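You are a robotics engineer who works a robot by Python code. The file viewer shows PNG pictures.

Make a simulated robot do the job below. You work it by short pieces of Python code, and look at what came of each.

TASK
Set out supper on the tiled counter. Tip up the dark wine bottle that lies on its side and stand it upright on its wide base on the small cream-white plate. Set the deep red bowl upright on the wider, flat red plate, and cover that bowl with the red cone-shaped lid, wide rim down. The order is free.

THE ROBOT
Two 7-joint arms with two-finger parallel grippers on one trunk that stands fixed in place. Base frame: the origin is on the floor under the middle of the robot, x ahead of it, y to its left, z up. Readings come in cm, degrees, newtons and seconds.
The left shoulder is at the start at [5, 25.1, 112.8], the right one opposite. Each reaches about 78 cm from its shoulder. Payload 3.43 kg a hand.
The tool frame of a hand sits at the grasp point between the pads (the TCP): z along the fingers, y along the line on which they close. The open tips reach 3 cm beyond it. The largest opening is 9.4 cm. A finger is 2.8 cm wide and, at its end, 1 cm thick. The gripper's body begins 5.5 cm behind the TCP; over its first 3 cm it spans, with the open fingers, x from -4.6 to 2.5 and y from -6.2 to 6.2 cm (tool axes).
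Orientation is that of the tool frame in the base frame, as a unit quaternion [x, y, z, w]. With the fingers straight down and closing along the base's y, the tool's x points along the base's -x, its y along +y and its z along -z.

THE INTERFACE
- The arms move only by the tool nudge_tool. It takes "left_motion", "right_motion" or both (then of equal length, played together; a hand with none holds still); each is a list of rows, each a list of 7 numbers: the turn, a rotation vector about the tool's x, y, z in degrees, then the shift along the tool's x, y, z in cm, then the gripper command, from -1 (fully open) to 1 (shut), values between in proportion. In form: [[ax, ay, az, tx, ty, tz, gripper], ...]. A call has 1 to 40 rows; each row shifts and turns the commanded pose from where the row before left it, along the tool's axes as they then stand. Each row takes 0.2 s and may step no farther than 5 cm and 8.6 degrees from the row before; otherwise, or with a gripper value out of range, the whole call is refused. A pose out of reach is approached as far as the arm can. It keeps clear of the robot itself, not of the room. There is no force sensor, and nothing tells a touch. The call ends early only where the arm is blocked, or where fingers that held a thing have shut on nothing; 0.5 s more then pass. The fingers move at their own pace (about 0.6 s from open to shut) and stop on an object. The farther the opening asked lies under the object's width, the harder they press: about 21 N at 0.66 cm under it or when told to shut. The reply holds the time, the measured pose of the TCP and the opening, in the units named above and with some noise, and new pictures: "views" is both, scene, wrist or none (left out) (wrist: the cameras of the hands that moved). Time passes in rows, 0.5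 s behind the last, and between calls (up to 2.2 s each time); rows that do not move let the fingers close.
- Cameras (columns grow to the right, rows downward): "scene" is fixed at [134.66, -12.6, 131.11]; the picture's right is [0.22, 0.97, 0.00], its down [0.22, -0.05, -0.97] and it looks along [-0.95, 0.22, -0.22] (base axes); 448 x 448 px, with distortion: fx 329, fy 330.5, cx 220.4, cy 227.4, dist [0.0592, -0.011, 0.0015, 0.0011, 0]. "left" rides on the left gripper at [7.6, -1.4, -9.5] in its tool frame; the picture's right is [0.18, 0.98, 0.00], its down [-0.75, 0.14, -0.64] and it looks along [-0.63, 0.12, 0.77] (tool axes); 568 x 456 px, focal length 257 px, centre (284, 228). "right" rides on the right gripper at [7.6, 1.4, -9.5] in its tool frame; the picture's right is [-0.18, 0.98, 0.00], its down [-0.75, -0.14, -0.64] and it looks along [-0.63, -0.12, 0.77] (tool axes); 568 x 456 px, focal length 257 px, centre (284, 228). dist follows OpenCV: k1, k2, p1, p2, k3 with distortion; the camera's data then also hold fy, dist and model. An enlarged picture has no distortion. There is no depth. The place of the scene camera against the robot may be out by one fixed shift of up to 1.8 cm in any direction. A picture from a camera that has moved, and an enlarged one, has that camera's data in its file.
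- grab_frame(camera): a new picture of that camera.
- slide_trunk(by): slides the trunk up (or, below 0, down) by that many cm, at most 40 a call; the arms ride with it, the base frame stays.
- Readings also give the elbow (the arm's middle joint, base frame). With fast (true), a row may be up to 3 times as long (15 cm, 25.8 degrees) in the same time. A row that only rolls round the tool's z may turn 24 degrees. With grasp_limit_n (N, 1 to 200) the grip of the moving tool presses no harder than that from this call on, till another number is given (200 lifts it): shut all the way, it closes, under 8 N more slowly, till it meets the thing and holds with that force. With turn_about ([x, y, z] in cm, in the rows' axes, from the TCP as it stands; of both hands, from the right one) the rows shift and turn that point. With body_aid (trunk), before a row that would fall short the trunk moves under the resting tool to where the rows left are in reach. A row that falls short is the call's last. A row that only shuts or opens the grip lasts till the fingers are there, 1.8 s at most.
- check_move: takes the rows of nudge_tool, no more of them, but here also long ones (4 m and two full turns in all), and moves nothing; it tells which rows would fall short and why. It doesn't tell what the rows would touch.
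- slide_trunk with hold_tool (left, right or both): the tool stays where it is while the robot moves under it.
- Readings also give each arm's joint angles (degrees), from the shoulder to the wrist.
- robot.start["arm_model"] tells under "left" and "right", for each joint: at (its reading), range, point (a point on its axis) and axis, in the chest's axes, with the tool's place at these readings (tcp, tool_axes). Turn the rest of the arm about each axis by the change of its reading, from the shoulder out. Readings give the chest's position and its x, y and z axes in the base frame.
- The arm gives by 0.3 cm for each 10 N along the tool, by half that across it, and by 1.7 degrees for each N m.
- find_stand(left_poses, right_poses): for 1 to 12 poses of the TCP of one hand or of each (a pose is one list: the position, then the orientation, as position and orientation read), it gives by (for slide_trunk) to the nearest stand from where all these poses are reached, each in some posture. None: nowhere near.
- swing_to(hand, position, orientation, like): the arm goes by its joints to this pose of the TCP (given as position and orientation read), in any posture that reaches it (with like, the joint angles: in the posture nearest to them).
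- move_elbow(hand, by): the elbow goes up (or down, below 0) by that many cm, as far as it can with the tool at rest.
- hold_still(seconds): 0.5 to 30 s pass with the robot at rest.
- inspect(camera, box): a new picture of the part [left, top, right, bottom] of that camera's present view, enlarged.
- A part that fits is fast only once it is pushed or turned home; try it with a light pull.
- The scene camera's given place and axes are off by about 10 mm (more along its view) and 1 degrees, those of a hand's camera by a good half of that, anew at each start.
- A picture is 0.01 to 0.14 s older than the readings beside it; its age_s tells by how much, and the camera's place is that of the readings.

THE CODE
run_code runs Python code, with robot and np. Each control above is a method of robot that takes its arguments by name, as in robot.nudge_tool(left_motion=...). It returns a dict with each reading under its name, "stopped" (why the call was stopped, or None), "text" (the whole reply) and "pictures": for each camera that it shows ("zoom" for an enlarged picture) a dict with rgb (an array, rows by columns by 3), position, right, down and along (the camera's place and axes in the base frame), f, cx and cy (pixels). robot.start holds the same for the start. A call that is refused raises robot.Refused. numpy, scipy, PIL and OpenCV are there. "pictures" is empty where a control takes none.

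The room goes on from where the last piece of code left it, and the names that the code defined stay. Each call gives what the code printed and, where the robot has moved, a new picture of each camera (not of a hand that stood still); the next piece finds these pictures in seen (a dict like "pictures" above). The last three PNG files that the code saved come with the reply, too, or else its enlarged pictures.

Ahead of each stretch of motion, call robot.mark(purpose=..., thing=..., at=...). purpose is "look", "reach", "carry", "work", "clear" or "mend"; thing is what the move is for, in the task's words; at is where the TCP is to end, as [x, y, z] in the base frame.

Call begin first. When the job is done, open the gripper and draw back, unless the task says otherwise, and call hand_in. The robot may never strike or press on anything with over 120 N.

Request:
begin()

```text
The code runs in /workdir/runs/start0.
time_s: 0.0
left_position: [19.79, 27.85, 125.2]
left_orientation: [0.0, 1.0, 0.0, 0.0]
left_grip_width: 9.4
left_joint angles: [17.5, 133.1, 35.5, 115.0, -24.4, 108.2, -135.3]
left_elbow: [0.28, 46.18, 133.42]
right_position: [48.45, -36.23, 120.26]
right_orientation: [0.002, 1.0, 0.0, 0.0]
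right_grip_width: 9.39
right_joint angles: [134.7, 40.6, -116.6, 62.3, -62.9, 109.2, -161.5]
right_elbow: [22.48, -43.25, 128.78]
trunk travel left (down, up): [-34.3, 8.8]
chest position: [0.01, 0.01, 112.83]
chest axes: [[1.0, 0.0, 0.0], [0.0, 1.0, 0.0], [0.0, 0.0, 1.0]]
at 0 s; pictures: scene, right, left
```

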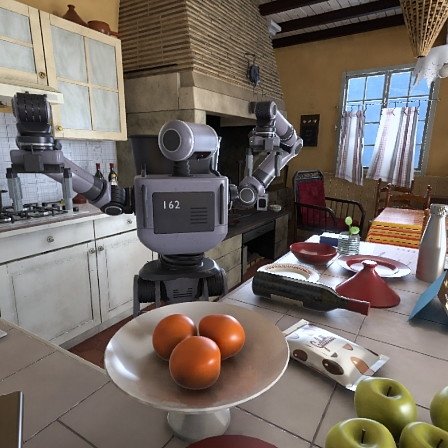

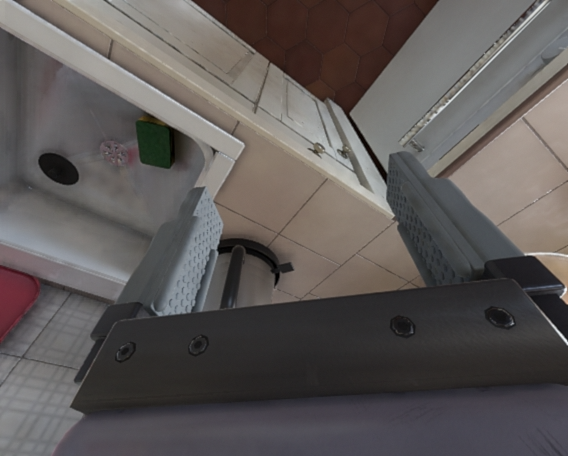

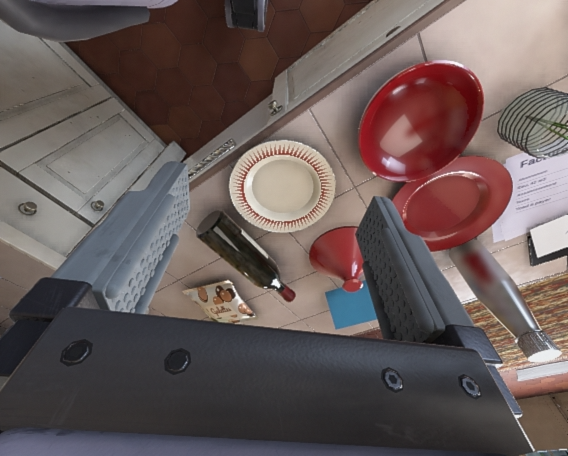

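```python
s=robot.start
print(s.keys())
for k,v in s.items():
    if k!='pictures' and k!='text': print(k,v)
for c,p in s['pictures'].items():
    print(c,{k:(v if k!='rgb' else v.shape) for k,v in p.items()})
r=robot.inspect(camera='scene',box=[240,190,448,398])
print({k:(v if k!='rgb' else v.shape) for k,v in r['pictures']['zoom'].items()})
Z0=r['pictures']['zoom']
r=robot.inspect(camera='left',box=[170,40,530,340])
print({k:(v if k!='rgb' else v.shape) for k,v in r['pictures']['zoom'].items()})
ZL0=r['pictures']['zoom']
```

```text
dict_keys(['stopped', 'text', 'time_s', 'left_position', 'left_orientation', 'left_grip_width', 'left_joint angles', 'left_elbow', 'right_position', 'right_orientation', 'right_grip_width', 'right_joint angles', 'right_elbow', 'trunk travel left (down, up)', 'chest position', 'chest axes', 'pictures', 'arm_model'])
stopped None
time_s 0.0
left_position [19.79, 27.85, 125.2]
left_orientation [0.0, 1.0, 0.0, 0.0]
left_grip_width 9.4
left_joint angles [17.5, 133.1, 35.5, 115.0, -24.4, 108.2, -135.3]
left_elbow [0.28, 46.18, 133.42]
right_position [48.45, -36.23, 120.26]
right_orientation [0.002, 1.0, 0.0, 0.0]
right_grip_width 9.39
right_joint angles [134.7, 40.6, -116.6, 62.3, -62.9, 109.2, -161.5]
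right_elbow [22.48, -43.25, 128.78]
trunk travel left (down, up) [-34.3, 8.8]
chest position [0.01, 0.01, 112.83]
chest axes [[1.0, 0.0, 0.0], [0.0, 1.0, 0.0], [0.0, 0.0, 1.0]]
arm_model {'left': {'at': [17.46, 133.08, 35.48, 115.04, -24.45, 108.18, -135.3], 'range': [[-66.0, 170.0], [-23.0, 147.0], [-147.0, 147.0], [2.0, 144.0], [-164.0, 164.0], [-115.0, 115.0], [-172.0, 172.0]], 'point': [[5.0, 18.67, 0.0], [5.0, 25.11, 0.0], [3.17, 31.64, 5.82], [0.2, 46.06, 20.69], [6.6, 40.89, 25.29], [19.83, 27.8, 31.4], [19.83, 27.8, 25.9]], 'axis': [[0.0, -1.0, 0.0], [0.9539, 0.0, 0.3], [0.2049, -0.7304, -0.6515], [0.7321, 0.5562, -0.3933], [-0.6753, 0.6683, -0.3121], [0.7034, 0.7108, -0.0001], [0.0001, 0.0001, 1.0]], 'slides': [False, False, False, False, False, False, False], 'tcp': [19.83, 27.8, 12.4], 'tool_axes': [[-1.0, 0.0, 0.0001], [0.0, 1.0, -0.0001], [-0.0001, -0.0001, -1.0]]}, 'right': {'at': [134.72, 40.59, -116.59, 62.33, -62.87, 109.19, -161.45], 'range': [[-66.0, 170.0], [-23.0, 147.0], [-147.0, 147.0], [2.0, 144.0], [-164.0, 164.0], [-115.0, 115.0], [-172.0, 172.0]], 'point': [[5.0, -18.67, 0.0], [5.0, -25.11, 0.0], [9.82, -30.92, 4.77], [22.52, -43.12, 16.08], [31.05, -42.15, 19.98], [48.59, -36.29, 26.42], [48.59, -36.29, 20.92]], 'axis': [[0.0, -1.0, 0.0], [0.7036, 0.0, -0.7106], [0.5396, -0.6506, 0.5343], [-0.4222, 0.34, 0.8404], [0.8957, 0.2992, 0.3289], [-0.3167, 0.9485, -0.0002], [0.0003, -0.0001, -1.0]], 'slides': [False, False, False, False, False, False, False], 'tcp': [48.6, -36.29, 7.42], 'tool_axes': [[-1.0, 0.0015, -0.0003], [0.0015, 1.0, -0.0001], [0.0003, -0.0001, -1.0]]}}
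scene {'position': array([134.66, -12.6 , 131.11]), 'right': array([0.2227, 0.9749, 0.    ]), 'down': array([ 0.2178, -0.0498, -0.9747]), 'along': array([-0.9502,  0.2171, -0.2235]), 'f': 329.0, 'cx': 220.4, 'cy': 227.4, 'fy': 330.5, 'dist': array([ 0.0592, -0.011 ,  0.0015,  0.0011,  0.    ]), 'model': 'radial', 'age_s': 0.054, 'rgb': (448, 448, 3)}
right {'position': array([ 40.99, -34.95, 129.61]), 'right': array([ 1.855e-01,  9.826e-01, -1.000e-04]), 'down': array([ 0.753 , -0.1421,  0.6425]), 'along': array([ 0.6314, -0.1194, -0.7662]), 'f': 256.9, 'cx': 284.0, 'cy': 228.0, 'age_s': 0.029, 'rgb': (456, 568, 3)}
left {'position': array([ 12.19,  26.32, 134.66]), 'right': array([-1.840e-01,  9.829e-01,  4.000e-04]), 'down': array([0.7541, 0.1409, 0.6414]), 'along': array([ 0.6304,  0.1184, -0.7673]), 'f': 256.9, 'cx': 284.0, 'cy': 228.0, 'age_s': 0.032, 'rgb': (456, 568, 3)}
{'position': array([134.66, -12.6 , 131.11]), 'right': array([0.2227, 0.9749, 0.    ]), 'down': array([ 0.2178, -0.0498, -0.9747]), 'along': array([-0.9502,  0.2171, -0.2235]), 'f': 721.7, 'cx': -39.5, 'cy': 81.5, 'age_s': 0.054, 'rgb': (448, 448, 3)}
{'position': array([ 12.19,  26.32, 134.66]), 'right': array([-1.840e-01,  9.829e-01,  4.000e-04]), 'down': array([0.7541, 0.1409, 0.6414]), 'along': array([ 0.6304,  0.1184, -0.7673]), 'f': 390.4, 'cx': 183.7, 'cy': 285.8, 'age_s': 0.032, 'rgb': (456, 568, 3)}
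at 0 s; pictures: 002_zoom.png, 003_zoom.png
```

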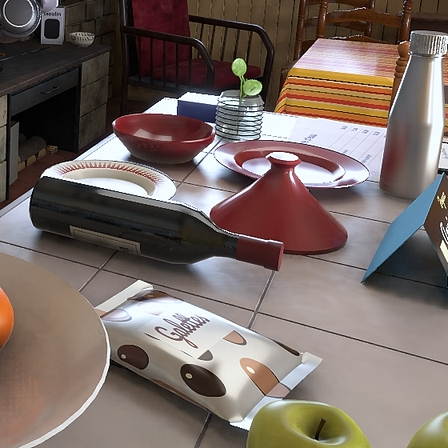

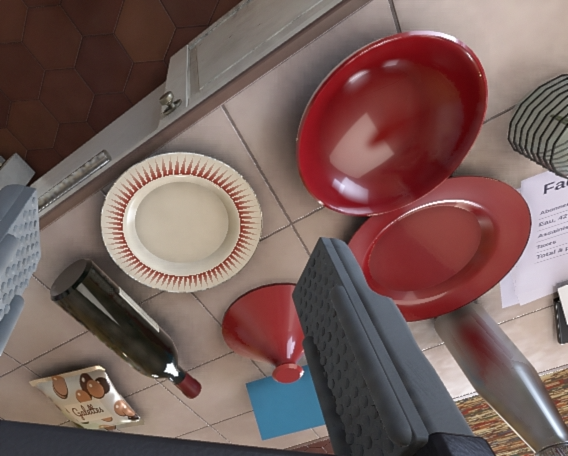

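```python
from PIL import Image, ImageDraw
import cv2
from scipy.spatial.transform import Rotation as R
from scipy.optimize import least_squares
def ray(p,u,v):
    x=(u-p['cx'])/p['f']; y=(v-p['cy'])/p.get('fy',p['f'])
    if 'dist' in p:
        K=np.array([[p['f'],0,p['cx']],[0,p['fy'],p['cy']],[0,0,1]])
        x,y=cv2.undistortPoints(np.array([[[u,v]]],float),K,np.array(p['dist']))[0,0]
    d=p['along']+x*p['right']+y*p['down']
    return np.array(p['position']),d/np.linalg.norm(d)
def proj(p,P):
    P=np.atleast_2d(P)-p['position']
    z=P@p['along']; x=P@p['right']/z; y=P@p['down']/z
    if 'dist' in p:
        k1,k2,p1,p2,k3=p['dist']; r2=x*x+y*y; g=1+k1*r2+k2*r2**2+k3*r2**3
        x,y=x*g+2*p1*x*y+p2*(r2+2*x*x), y*g+p1*(r2+2*y*y)+2*p2*x*y
    return np.stack([p['cx']+p['f']*x,p['cy']+p.get('fy',p['f'])*y],1)
def onz(p,u,v,z):
    o,d=ray(p,u,v); return o+d*(z-o[2])/d[2]
def tri(*obs):
    A=np.zeros((3,3));b=np.zeros(3);rs=[]
    for p,u,v in obs:
        o,d=ray(p,u,v);M=np.eye(3)-np.outer(d,d);A+=M;b+=M@o;rs.append((o,d))
    P=np.linalg.solve(A,b)
    return P.round(2),[round(float(np.linalg.norm(np.cross(P-o,d))),2) for o,d in rs]
def save(p,name,s=2):
    im=Image.fromarray(p['rgb']); im.resize((im.width*s,im.height*s),Image.LANCZOS).save(name)
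def zoom(c,box): return robot.inspect(camera=c,box=box)['pictures']['zoom']
S0=robot.start['pictures']['scene'];L0=robot.start['pictures']['left'];R0=robot.start['pictures']['right']
SA=zoom('scene',[245,235,335,325]);SB=zoom('scene',[325,235,415,325]);LA=zoom('left',[185,195,335,315])
save(SA,'a.png');save(SB,'b.png');save(LA,'c.png')
```

```text
at 0 s; pictures: a.png, b.png, c.png
```

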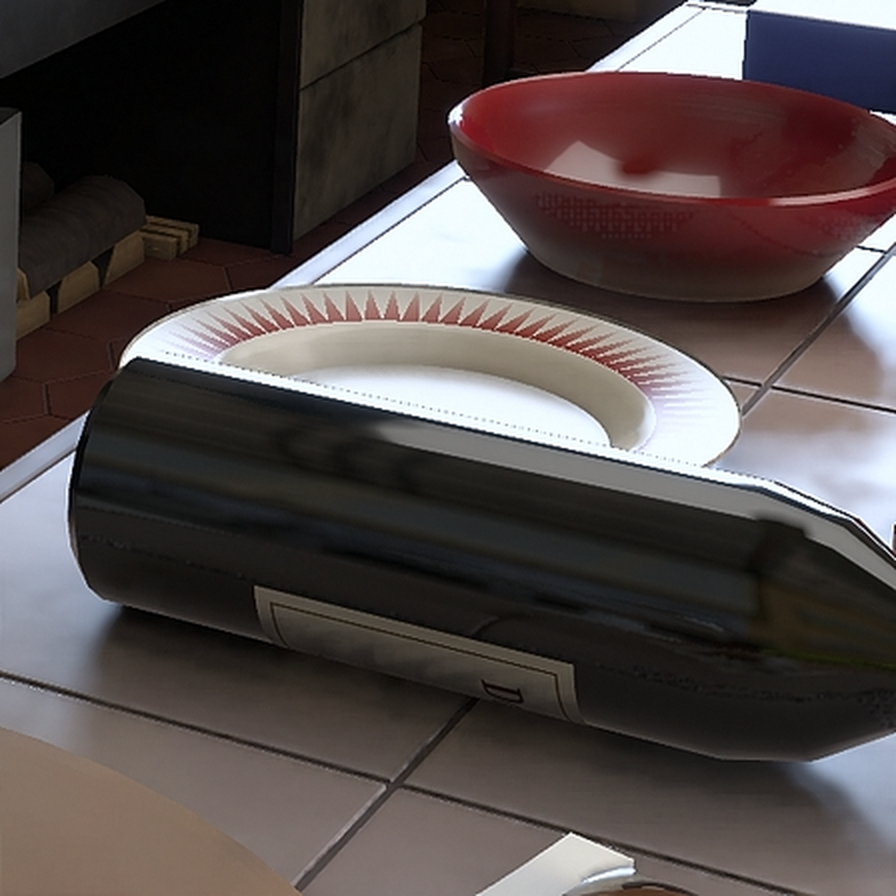

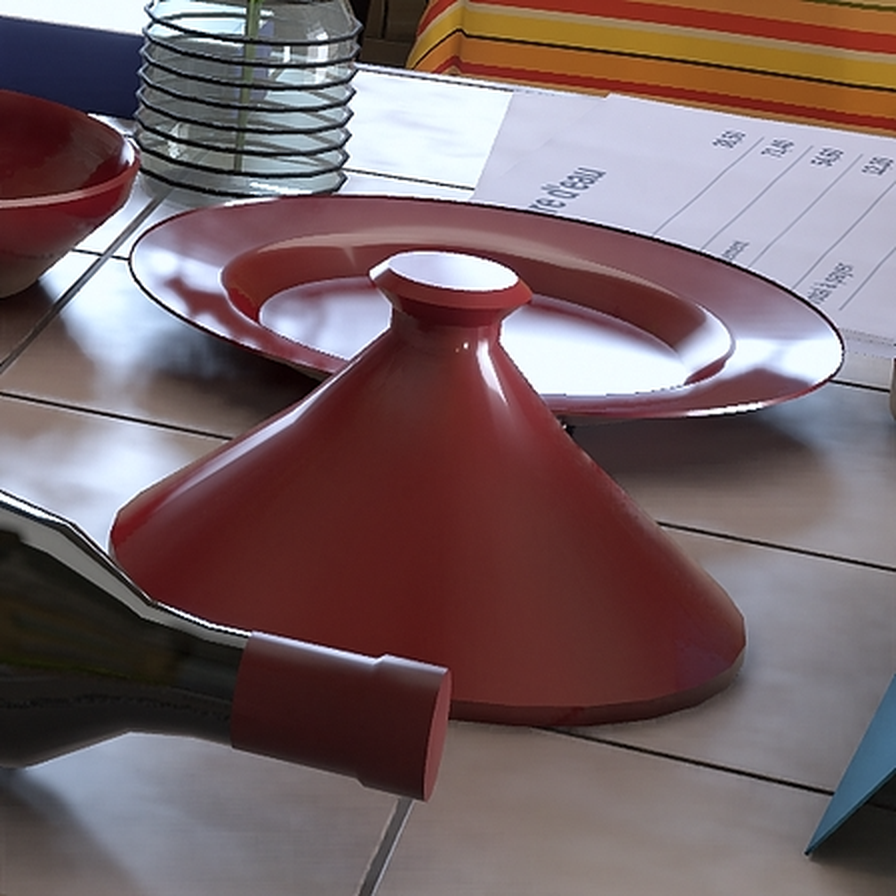

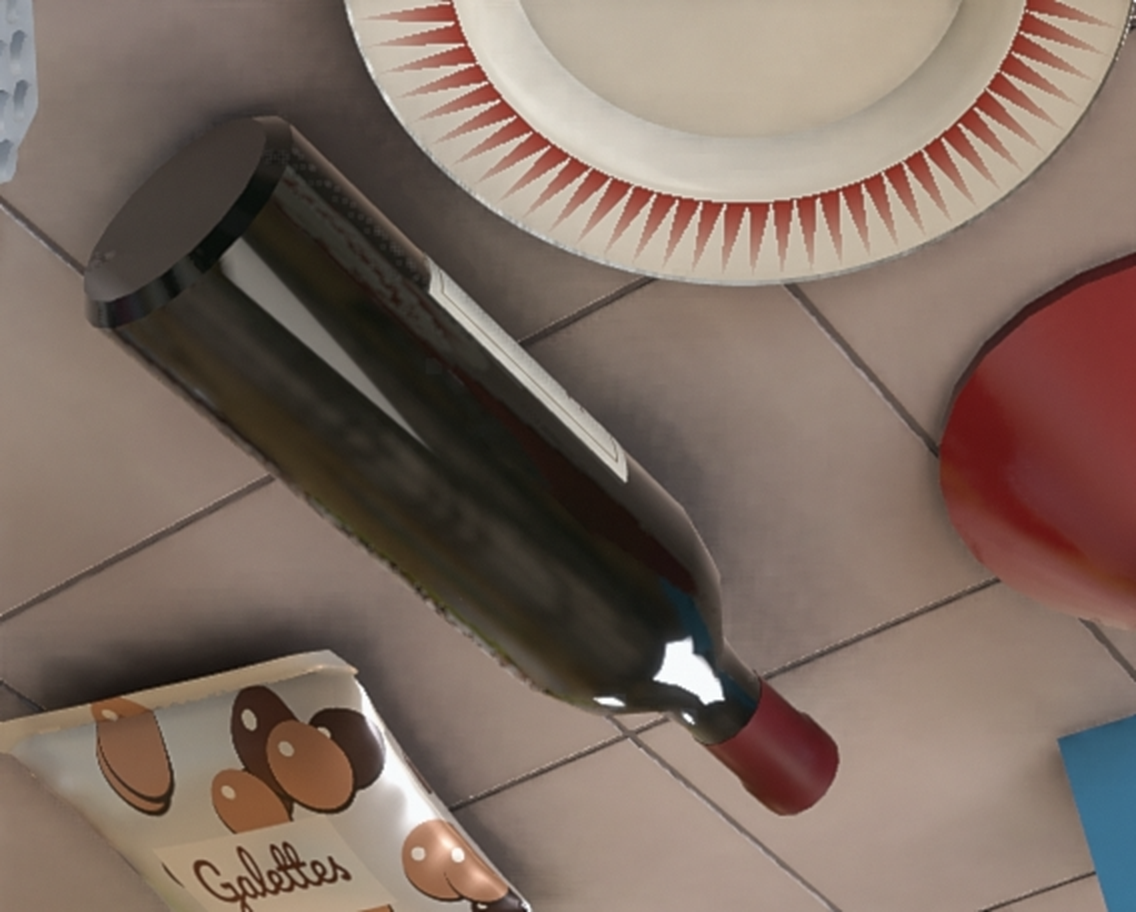

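```python
LB=zoom('left',[290,215,415,335]);LC=zoom('left',[340,50,540,255]);LD=zoom('left',[215,125,355,240])
save(LB,'a.png');save(LC,'b.png');save(LD,'c.png')
```

```text
at 0 s; pictures: a.png, b.png, c.png
```

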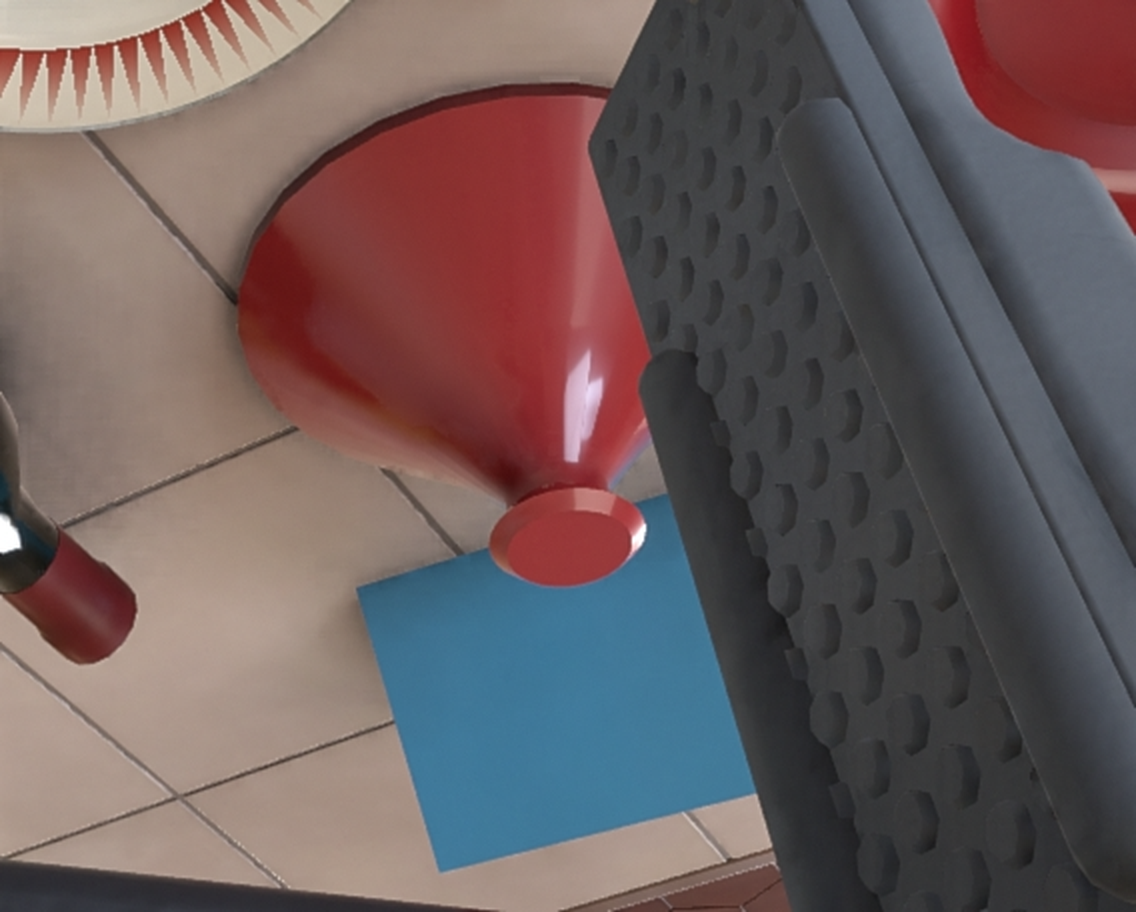

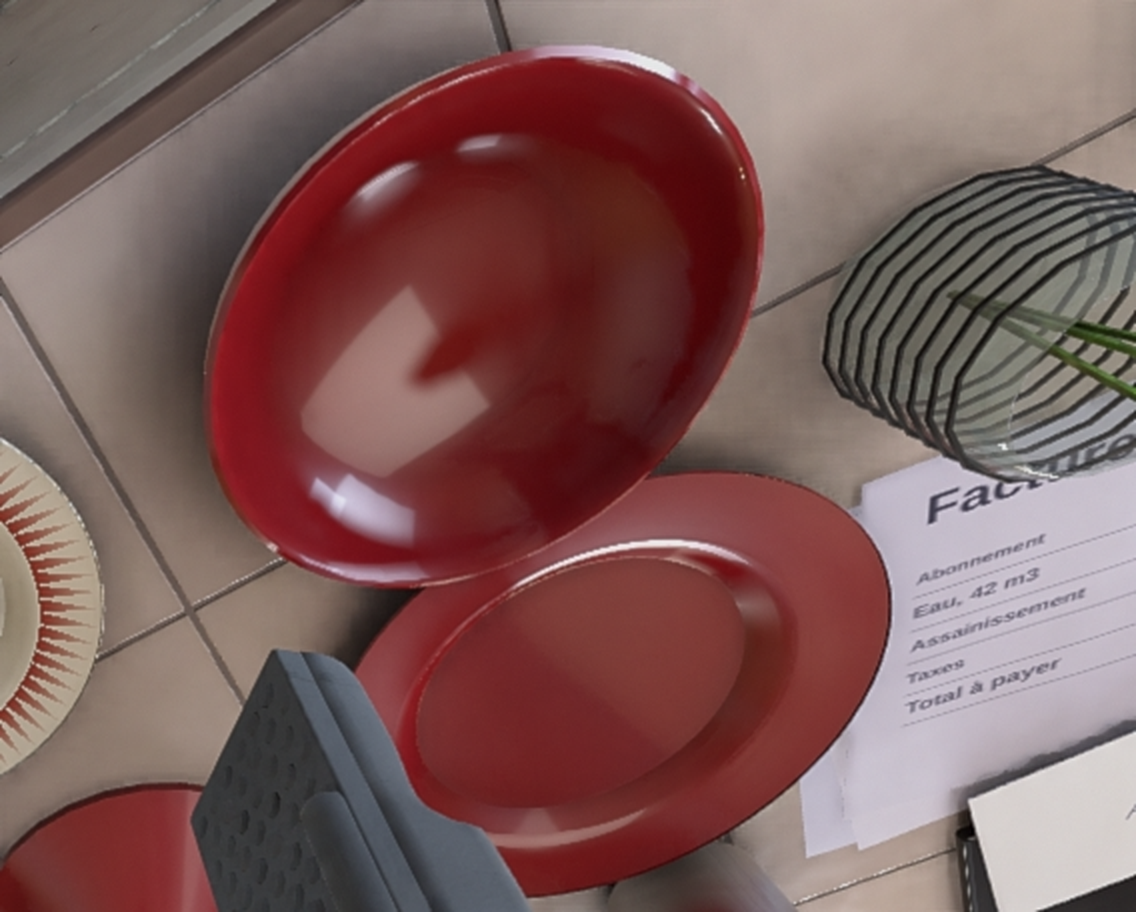

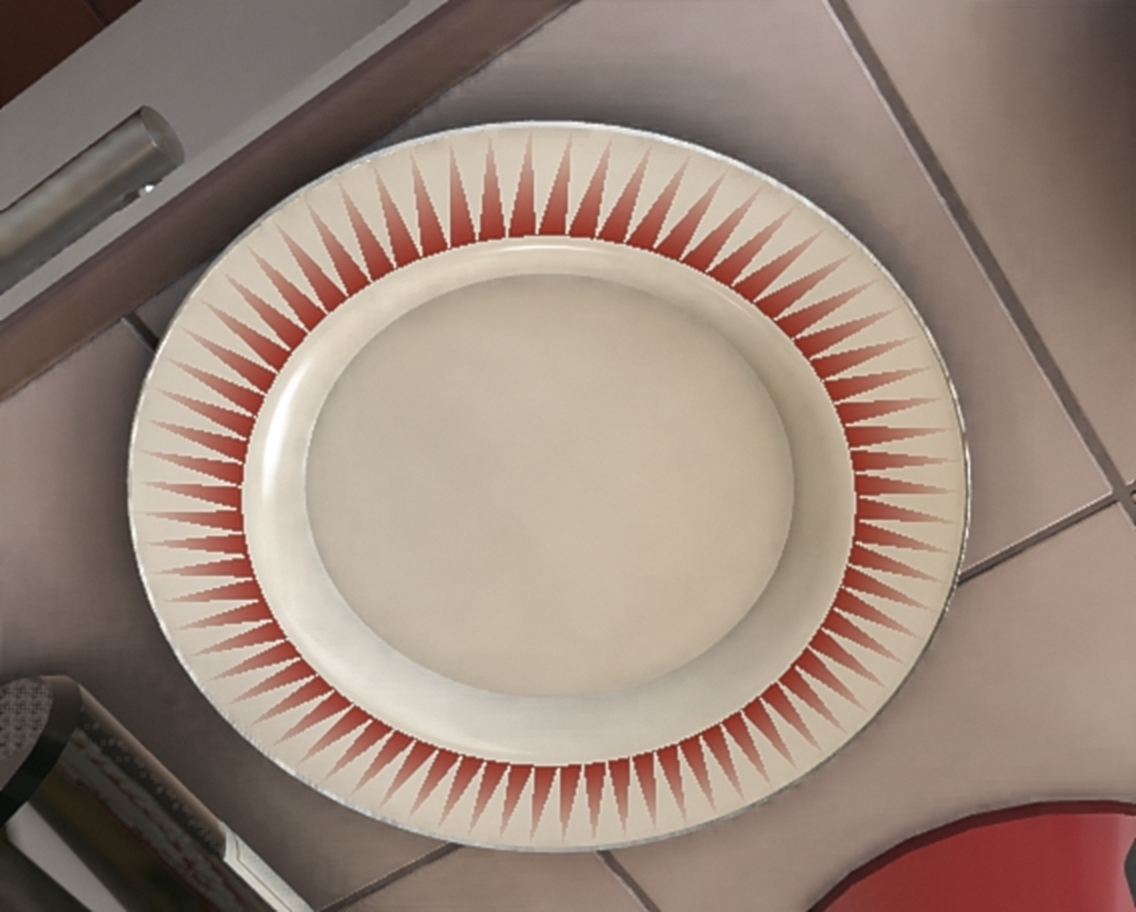

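```python
SC=zoom('scene',[280,200,370,290]);SD=zoom('scene',[290,270,448,428])
save(Z0,'a.png');save(SC,'b.png');save(SD,'c.png')
```

```text
at 0 s; pictures: a.png, b.png, c.png
```

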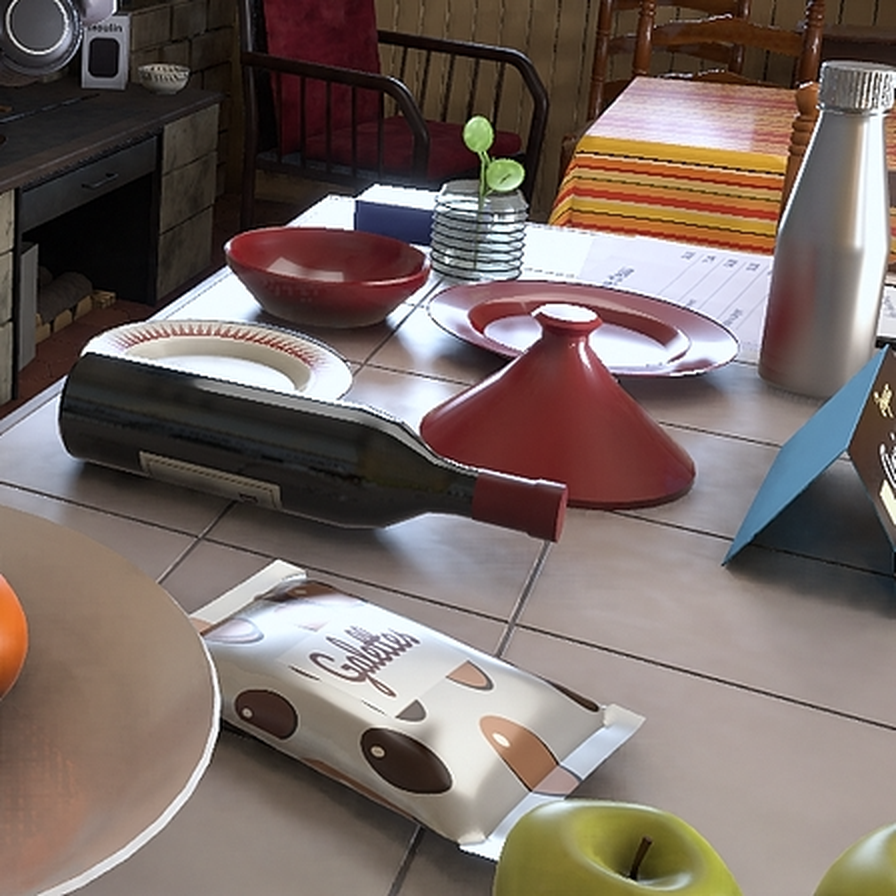

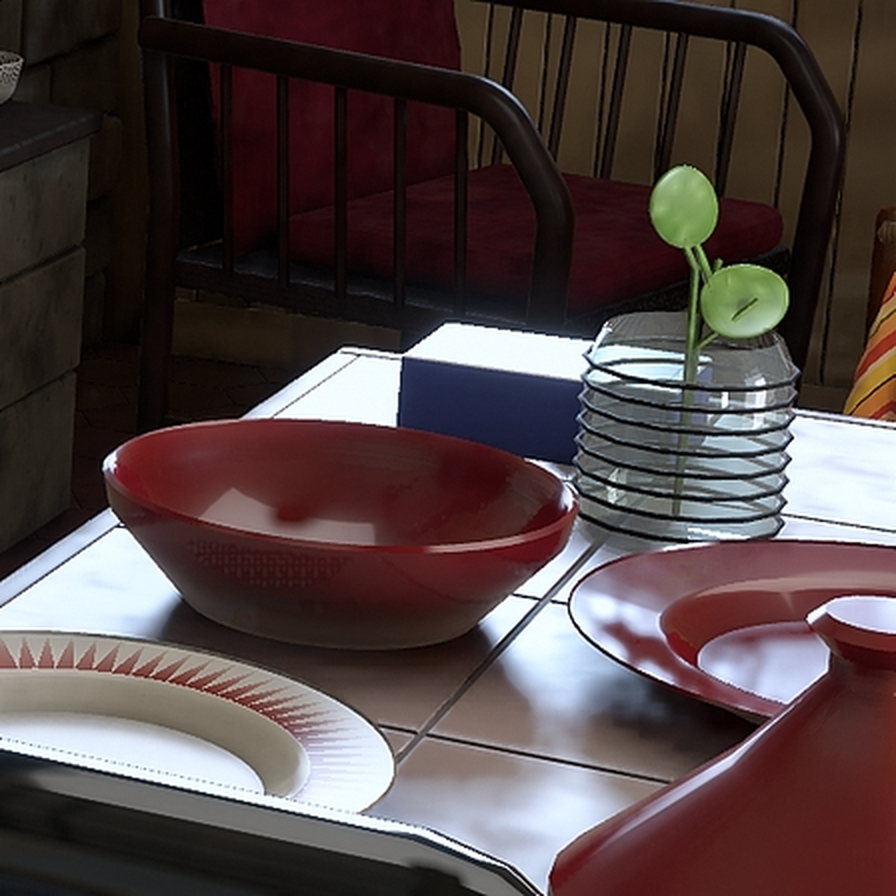

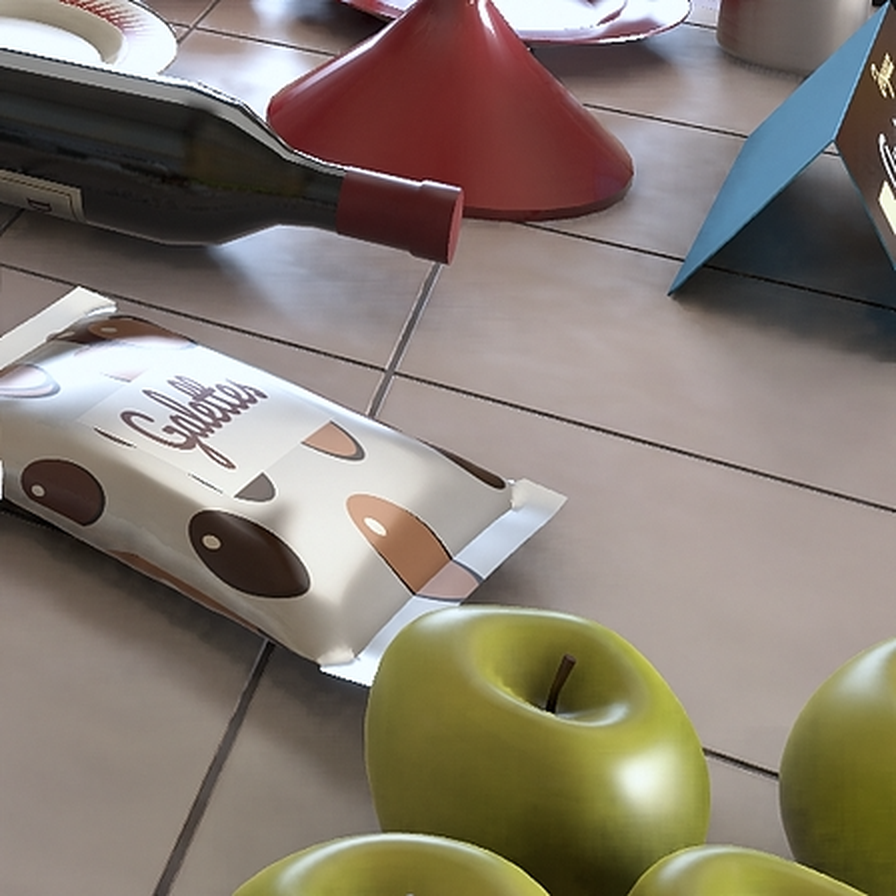

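```python
def h(p,u,v,s=2): return (p,(u+.5)/s-.5,(v+.5)/s-.5)
print('card',tri(h(SB,806,855),h(LB,357,588)))
print('knob',tri(h(SB,452,271),h(LB,568,548)))
print('cross1',tri(h(SC,421,733),h(LC,190,611)))
print('cross2',tri(h(SD,389,372),h(LB,178,796)))
print('cross2b',tri(h(SD,389,372),h(LA,630,735)))
print('cap',tri(h(SB,437,733),h(LA,800,778)))
print('galette corner',tri(h(SD,82,287),h(LA,330,650)))
for z in (90,92,94):
    print(z,[onz(*h(*a),z).round(1) for a in [(SC,421,733),(LC,190,611),(SD,389,372),(LA,630,735),(LB,178,796),(SA,388,785)]])
```

```text
card (array([70.79, 49.32, 89.74]), [0.09, 0.09])
knob (array([54.88, 49.75, 99.75]), [0.17, 0.17])
cross1 (array([36.29, 45.79, 89.51]), [0.37, 0.37])
cross2 (array([74.1 , 38.52, 93.  ]), [5.71, 5.71])
cross2b (array([73.67, 33.41, 89.76]), [0.29, 0.29])
cap (array([69.71, 39.04, 93.63]), [0.19, 0.19])
galette corner (array([68.02, 22.4 , 91.86]), [0.53, 0.53])
90 [array([37.1, 45.7, 90. ]), array([35.8, 45.2, 90. ]), array([73.9, 33.5, 90. ]), array([73.1, 33.1, 90. ]), array([85.8, 45.7, 90. ]), array([61.3, 21.1, 90. ])]
92 [array([41.9, 42.8, 92. ]), array([34.8, 44.4, 92. ]), array([76.9, 31.3, 92. ]), array([70.3, 32.8, 92. ]), array([82.5, 44.9, 92. ]), array([64.9, 19.5, 92. ])]
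94 [array([46.6, 40. , 94. ]), array([33.7, 43.5, 94. ]), array([79.8, 29. , 94. ]), array([67.6, 32.5, 94. ]), array([79.2, 44. , 94. ]), array([68.4, 17.8, 94. ])]
at 0 s; pictures: none, as the robot has not moved
```

```python
def fitcirc(obs,x0,zfix=None):
    def res(x):
        z=x[2] if zfix is None else zfix
        out=[]
        for p,pts in obs:
            t=np.linspace(0,2*np.pi,1440)
            C=proj(p,np.stack([x[0]+x[3]*np.cos(t),x[1]+x[3]*np.sin(t),np.full_like(t,z)],1))
            dist=np.linalg.norm(np.array([x[0],x[1],z])-p['position'])
            for u,v in pts:
                _,u,v=h(p,u,v)
                d=np.linalg.norm(C-[u,v],axis=1);i=d.argmin();i=min(i,len(C)-2)
                tt=C[i+1]-C[i];tt/=np.linalg.norm(tt);e=np.array([u,v])-C[i]
                out.append((tt[0]*e[1]-tt[1]*e[0])*dist/p['f'])
        return np.array(out)
    r=least_squares(res,x0,diff_step=1e-4)
    return r.x.round(2),round(float(np.sqrt(np.mean(r.fun**2))),3)
bowl_obs=[(LC,[(206,380),(240,255),(330,140),(440,78),(560,45),(680,72),(750,160),(764,235),(740,345),(660,465),(560,540),(420,587),(330,577),(245,525),(212,450)]),(SC,[(104,470),(160,430),(280,418),(420,428),(530,460),(578,505),(520,543),(420,553),(250,538)])]
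print('bowl',fitcirc(bowl_obs,[27,54,95,8]))
rp_obs=[(LC,[(360,662),(420,592),(660,475),(740,473),(830,498),(880,560),(891,610),(860,710),(800,778),(700,848),(600,886),(530,896)]),(SB,[(130,258),(170,213),(330,194),(480,203),(640,235),(780,285),(845,352),(800,396),(700,416),(600,418),(280,362),(180,315)])]
print('redplate',fitcirc(rp_obs,[42,62,92,10]))
print('redplate floor',fitcirc([(LC,[(416,730),(450,650),(530,585),(650,556),(720,580),(745,635),(700,730),(620,787),(520,808),(440,785)]),(SB,[(259,315),(290,288),(350,277),(560,300),(650,335),(689,375),(300,345)])],[42,62,90.5,6]))
wp_obs=[(LD,[(128,490),(170,325),(280,203),(400,143),(550,120),(720,155),(850,235),(940,360),(971,490),(945,620),(860,740),(720,825),(560,853),(400,830),(250,745),(160,625)]),(SA,[(120,362),(170,315),(260,290),(370,282),(500,293),(620,322),(710,368),(742,415),(712,463)])]
print('whiteplate',fitcirc(wp_obs,[37,31,92,10]))
print('whiteplate floor',fitcirc([(LD,[(305,485),(350,360),(440,293),(550,273),(670,300),(760,380),(794,485),(760,595),(670,670),(550,697),(430,670),(340,595)]),(SA,[(290,375),(380,364),(480,374),(560,398),(608,435)])],[37,31,90.5,5]))
lid_obs=[(LB,[(238,300),(262,222),(330,150),(430,102),(520,84),(600,85)]),(SB,[(460,720),(560,727),(650,717),(715,695),(744,662)])]
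print('lid bottom',fitcirc(lid_obs,[54.9,49.7,89.7,8]))
print('lid bottom',fitcirc(lid_obs,[54.9,49.7,89.7,8],89.7))
print('knob top',fitcirc([(LB,[(504,552),(530,520),(572,510),(615,519),(633,542),(610,574),(560,586),(520,575)]),(SB,[(385,265),(410,252),(450,252),(495,262),(519,281),(490,292),(440,290),(400,278)])],[54.9,49.7,99.7,1.5]))
print('knob wide',fitcirc([(LB,[(489,545),(515,503),(570,487),(625,499),(646,530)]),(SB,[(369,274),(400,296),(450,308),(500,310),(533,295)])],[54.9,49.7,99.3,1.8]))
print('bowl foot',fitcirc([(SC,[(190,605),(250,633),(330,647),(400,648),(465,634)])],[27,54,89.7,5],89.7))
```

```text
bowl (array([22.07, 49.44, 94.33,  9.18]), 0.273)
redplate (array([36.72, 64.94, 91.8 , 11.87]), 0.158)
redplate floor (array([36.77, 64.92, 90.04,  7.19]), 0.207)
whiteplate (array([38.83, 31.22, 91.62, 10.44]), 0.276)
whiteplate floor (array([38.64, 31.15, 90.25,  6.24]), 0.242)
lid bottom (array([54.44, 49.72, 89.83,  9.04]), 0.041)
lid bottom (array([54.43, 49.73, 89.7 ,  8.96]), 0.072)
knob top (array([54.8 , 49.72, 99.78,  1.83]), 0.117)
knob wide (array([54.82, 49.72, 99.37,  2.27]), 0.125)
bowl foot (array([22.46, 50.08, 91.4 ,  5.66]), 0.004)
at 0 s; pictures: none, as the robot has not moved
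```

```python
SE=zoom('scene',[286,228,342,284]);SF=zoom('scene',[332,250,404,322]);SG=zoom('scene',[215,95,325,225])
save(SE,'a.png',3);save(SF,'b.png',3);save(SG,'c.png')
print(SE['f'],SF['f'])
```

```text
2657.6 2077.9
at 0 s; pictures: a.png, b.png, c.png
```

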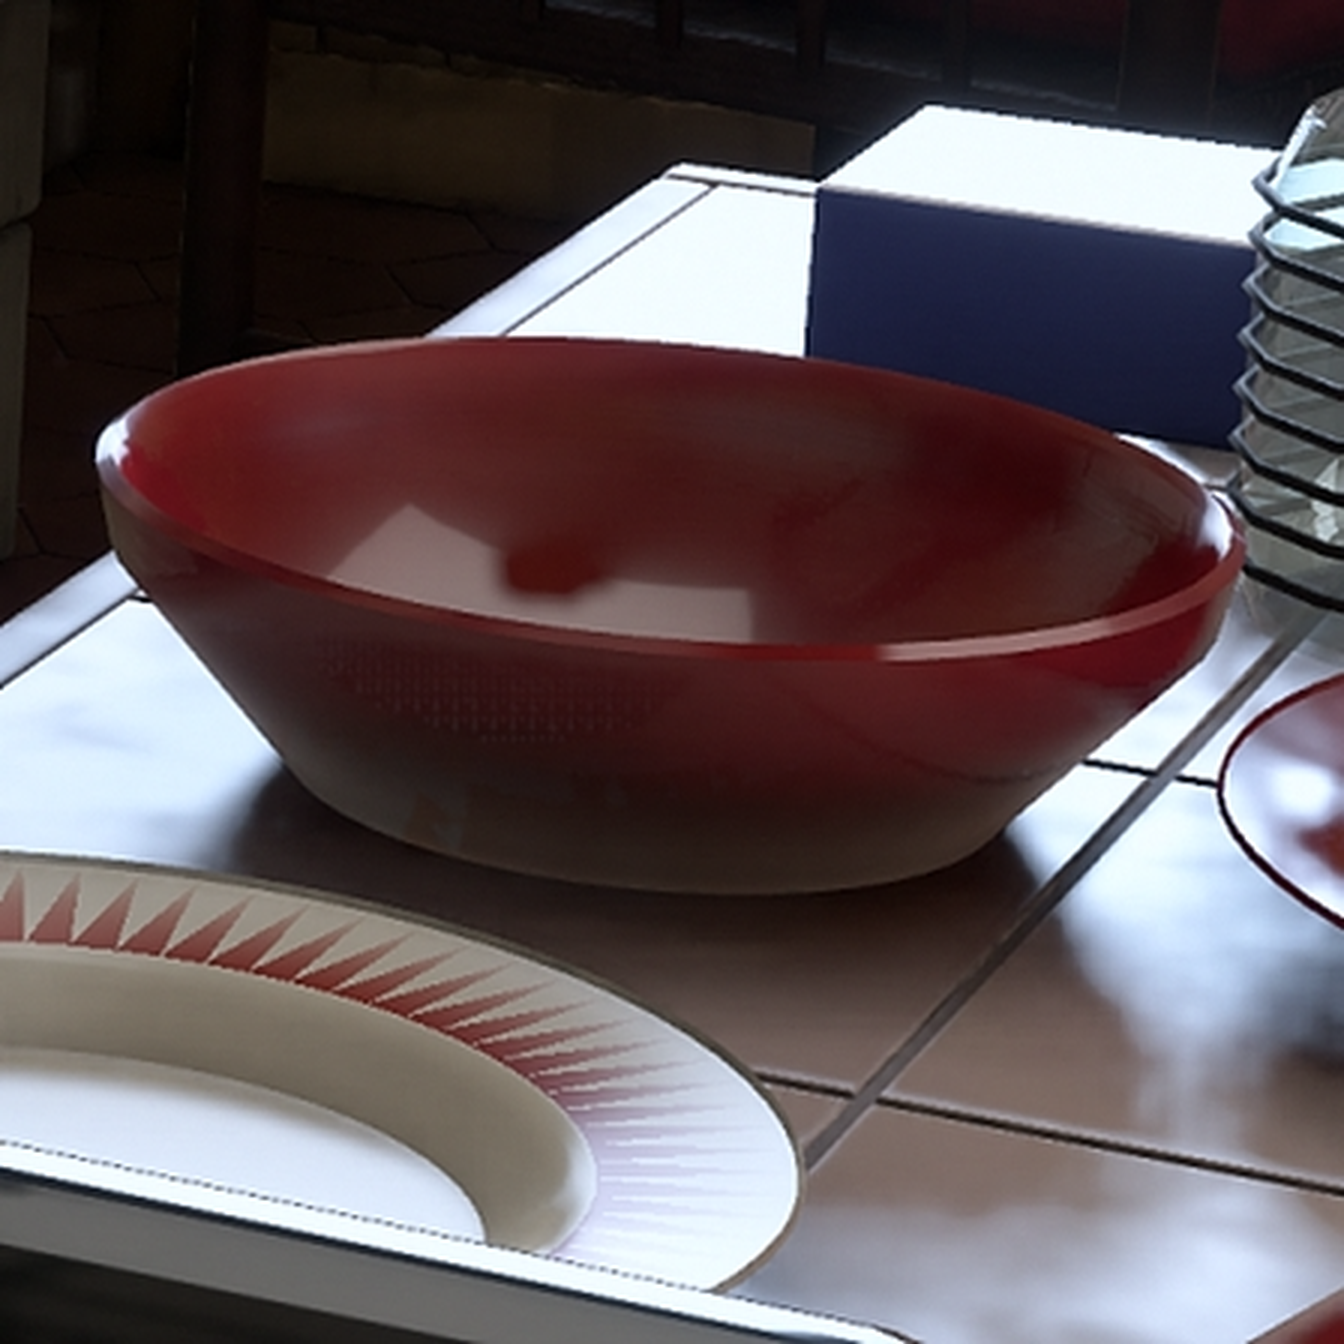

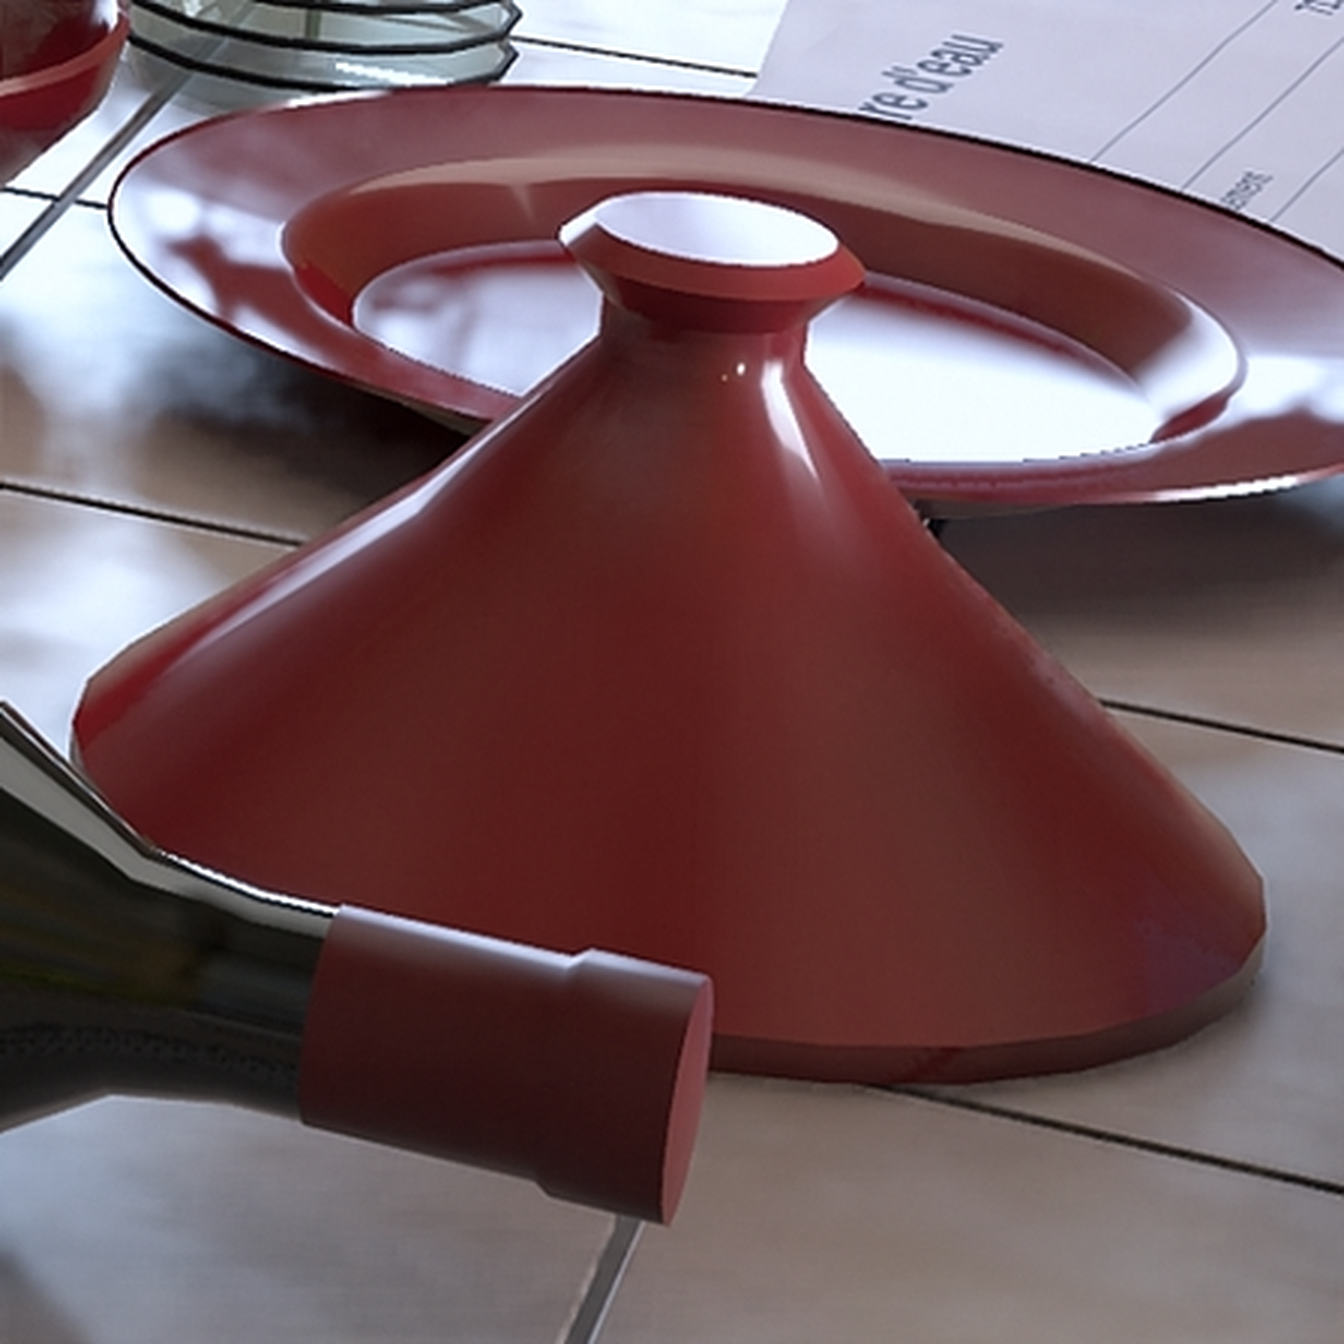

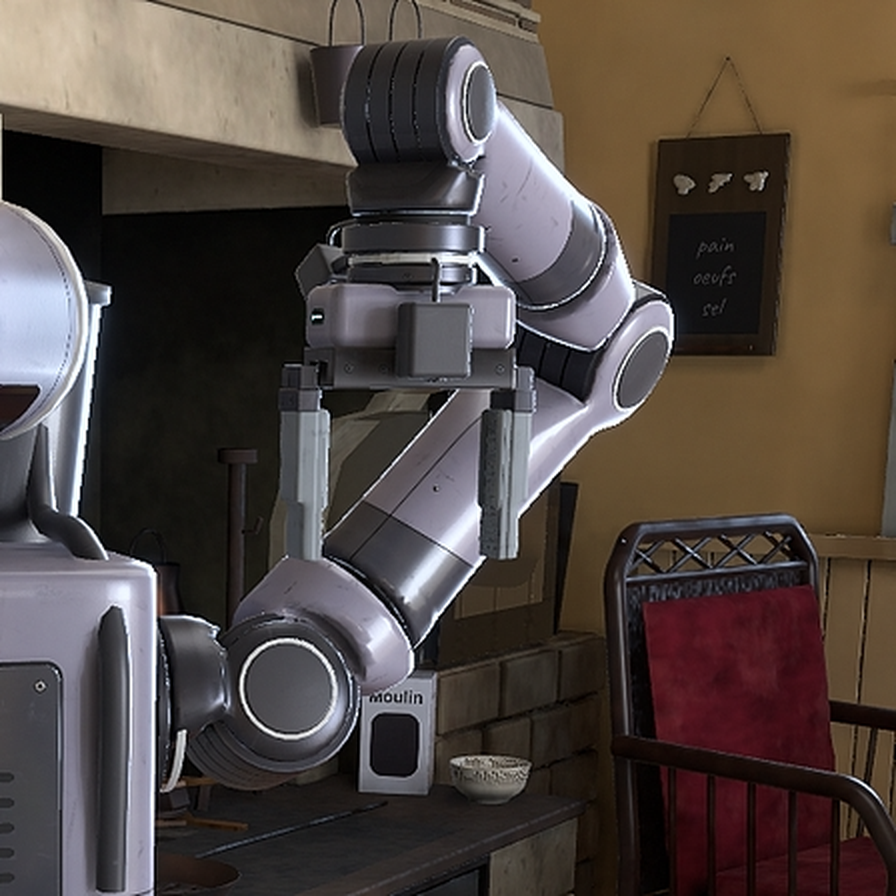

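```python
SH=zoom('scene',[0,150,90,240]);SI=zoom('scene',[240,125,295,180]);LE=zoom('left',[160,130,410,330])
save(SH,'a.png');save(SI,'b.png');save(LE,'c.png')
print(proj(SH,[[48.5,-36.26-5.2,117.26],[48.5,-36.26+5.2,117.26]])*2,proj(SI,[[19.8,27.83-5.2,122.2],[19.8,27.83+5.2,122.2]])*2)
print(proj(LE,[[19.8+dx,27.85+dy,122.2] for dy in(-4.7,4.7) for dx in (-1.4,1.4)])*2)
```

```text
[[192.0955449  609.26767688]
 [663.59452929 592.53183987]] [[ 78.81374351 842.91478772]
 [521.79325652 835.18009849]]
[[183.53320578 112.38496683]
 [188.18631122 317.90986444]
 [972.02693125 247.35480912]
 [889.25003628 423.65350753]]
at 0 s; pictures: a.png, b.png, c.png
```

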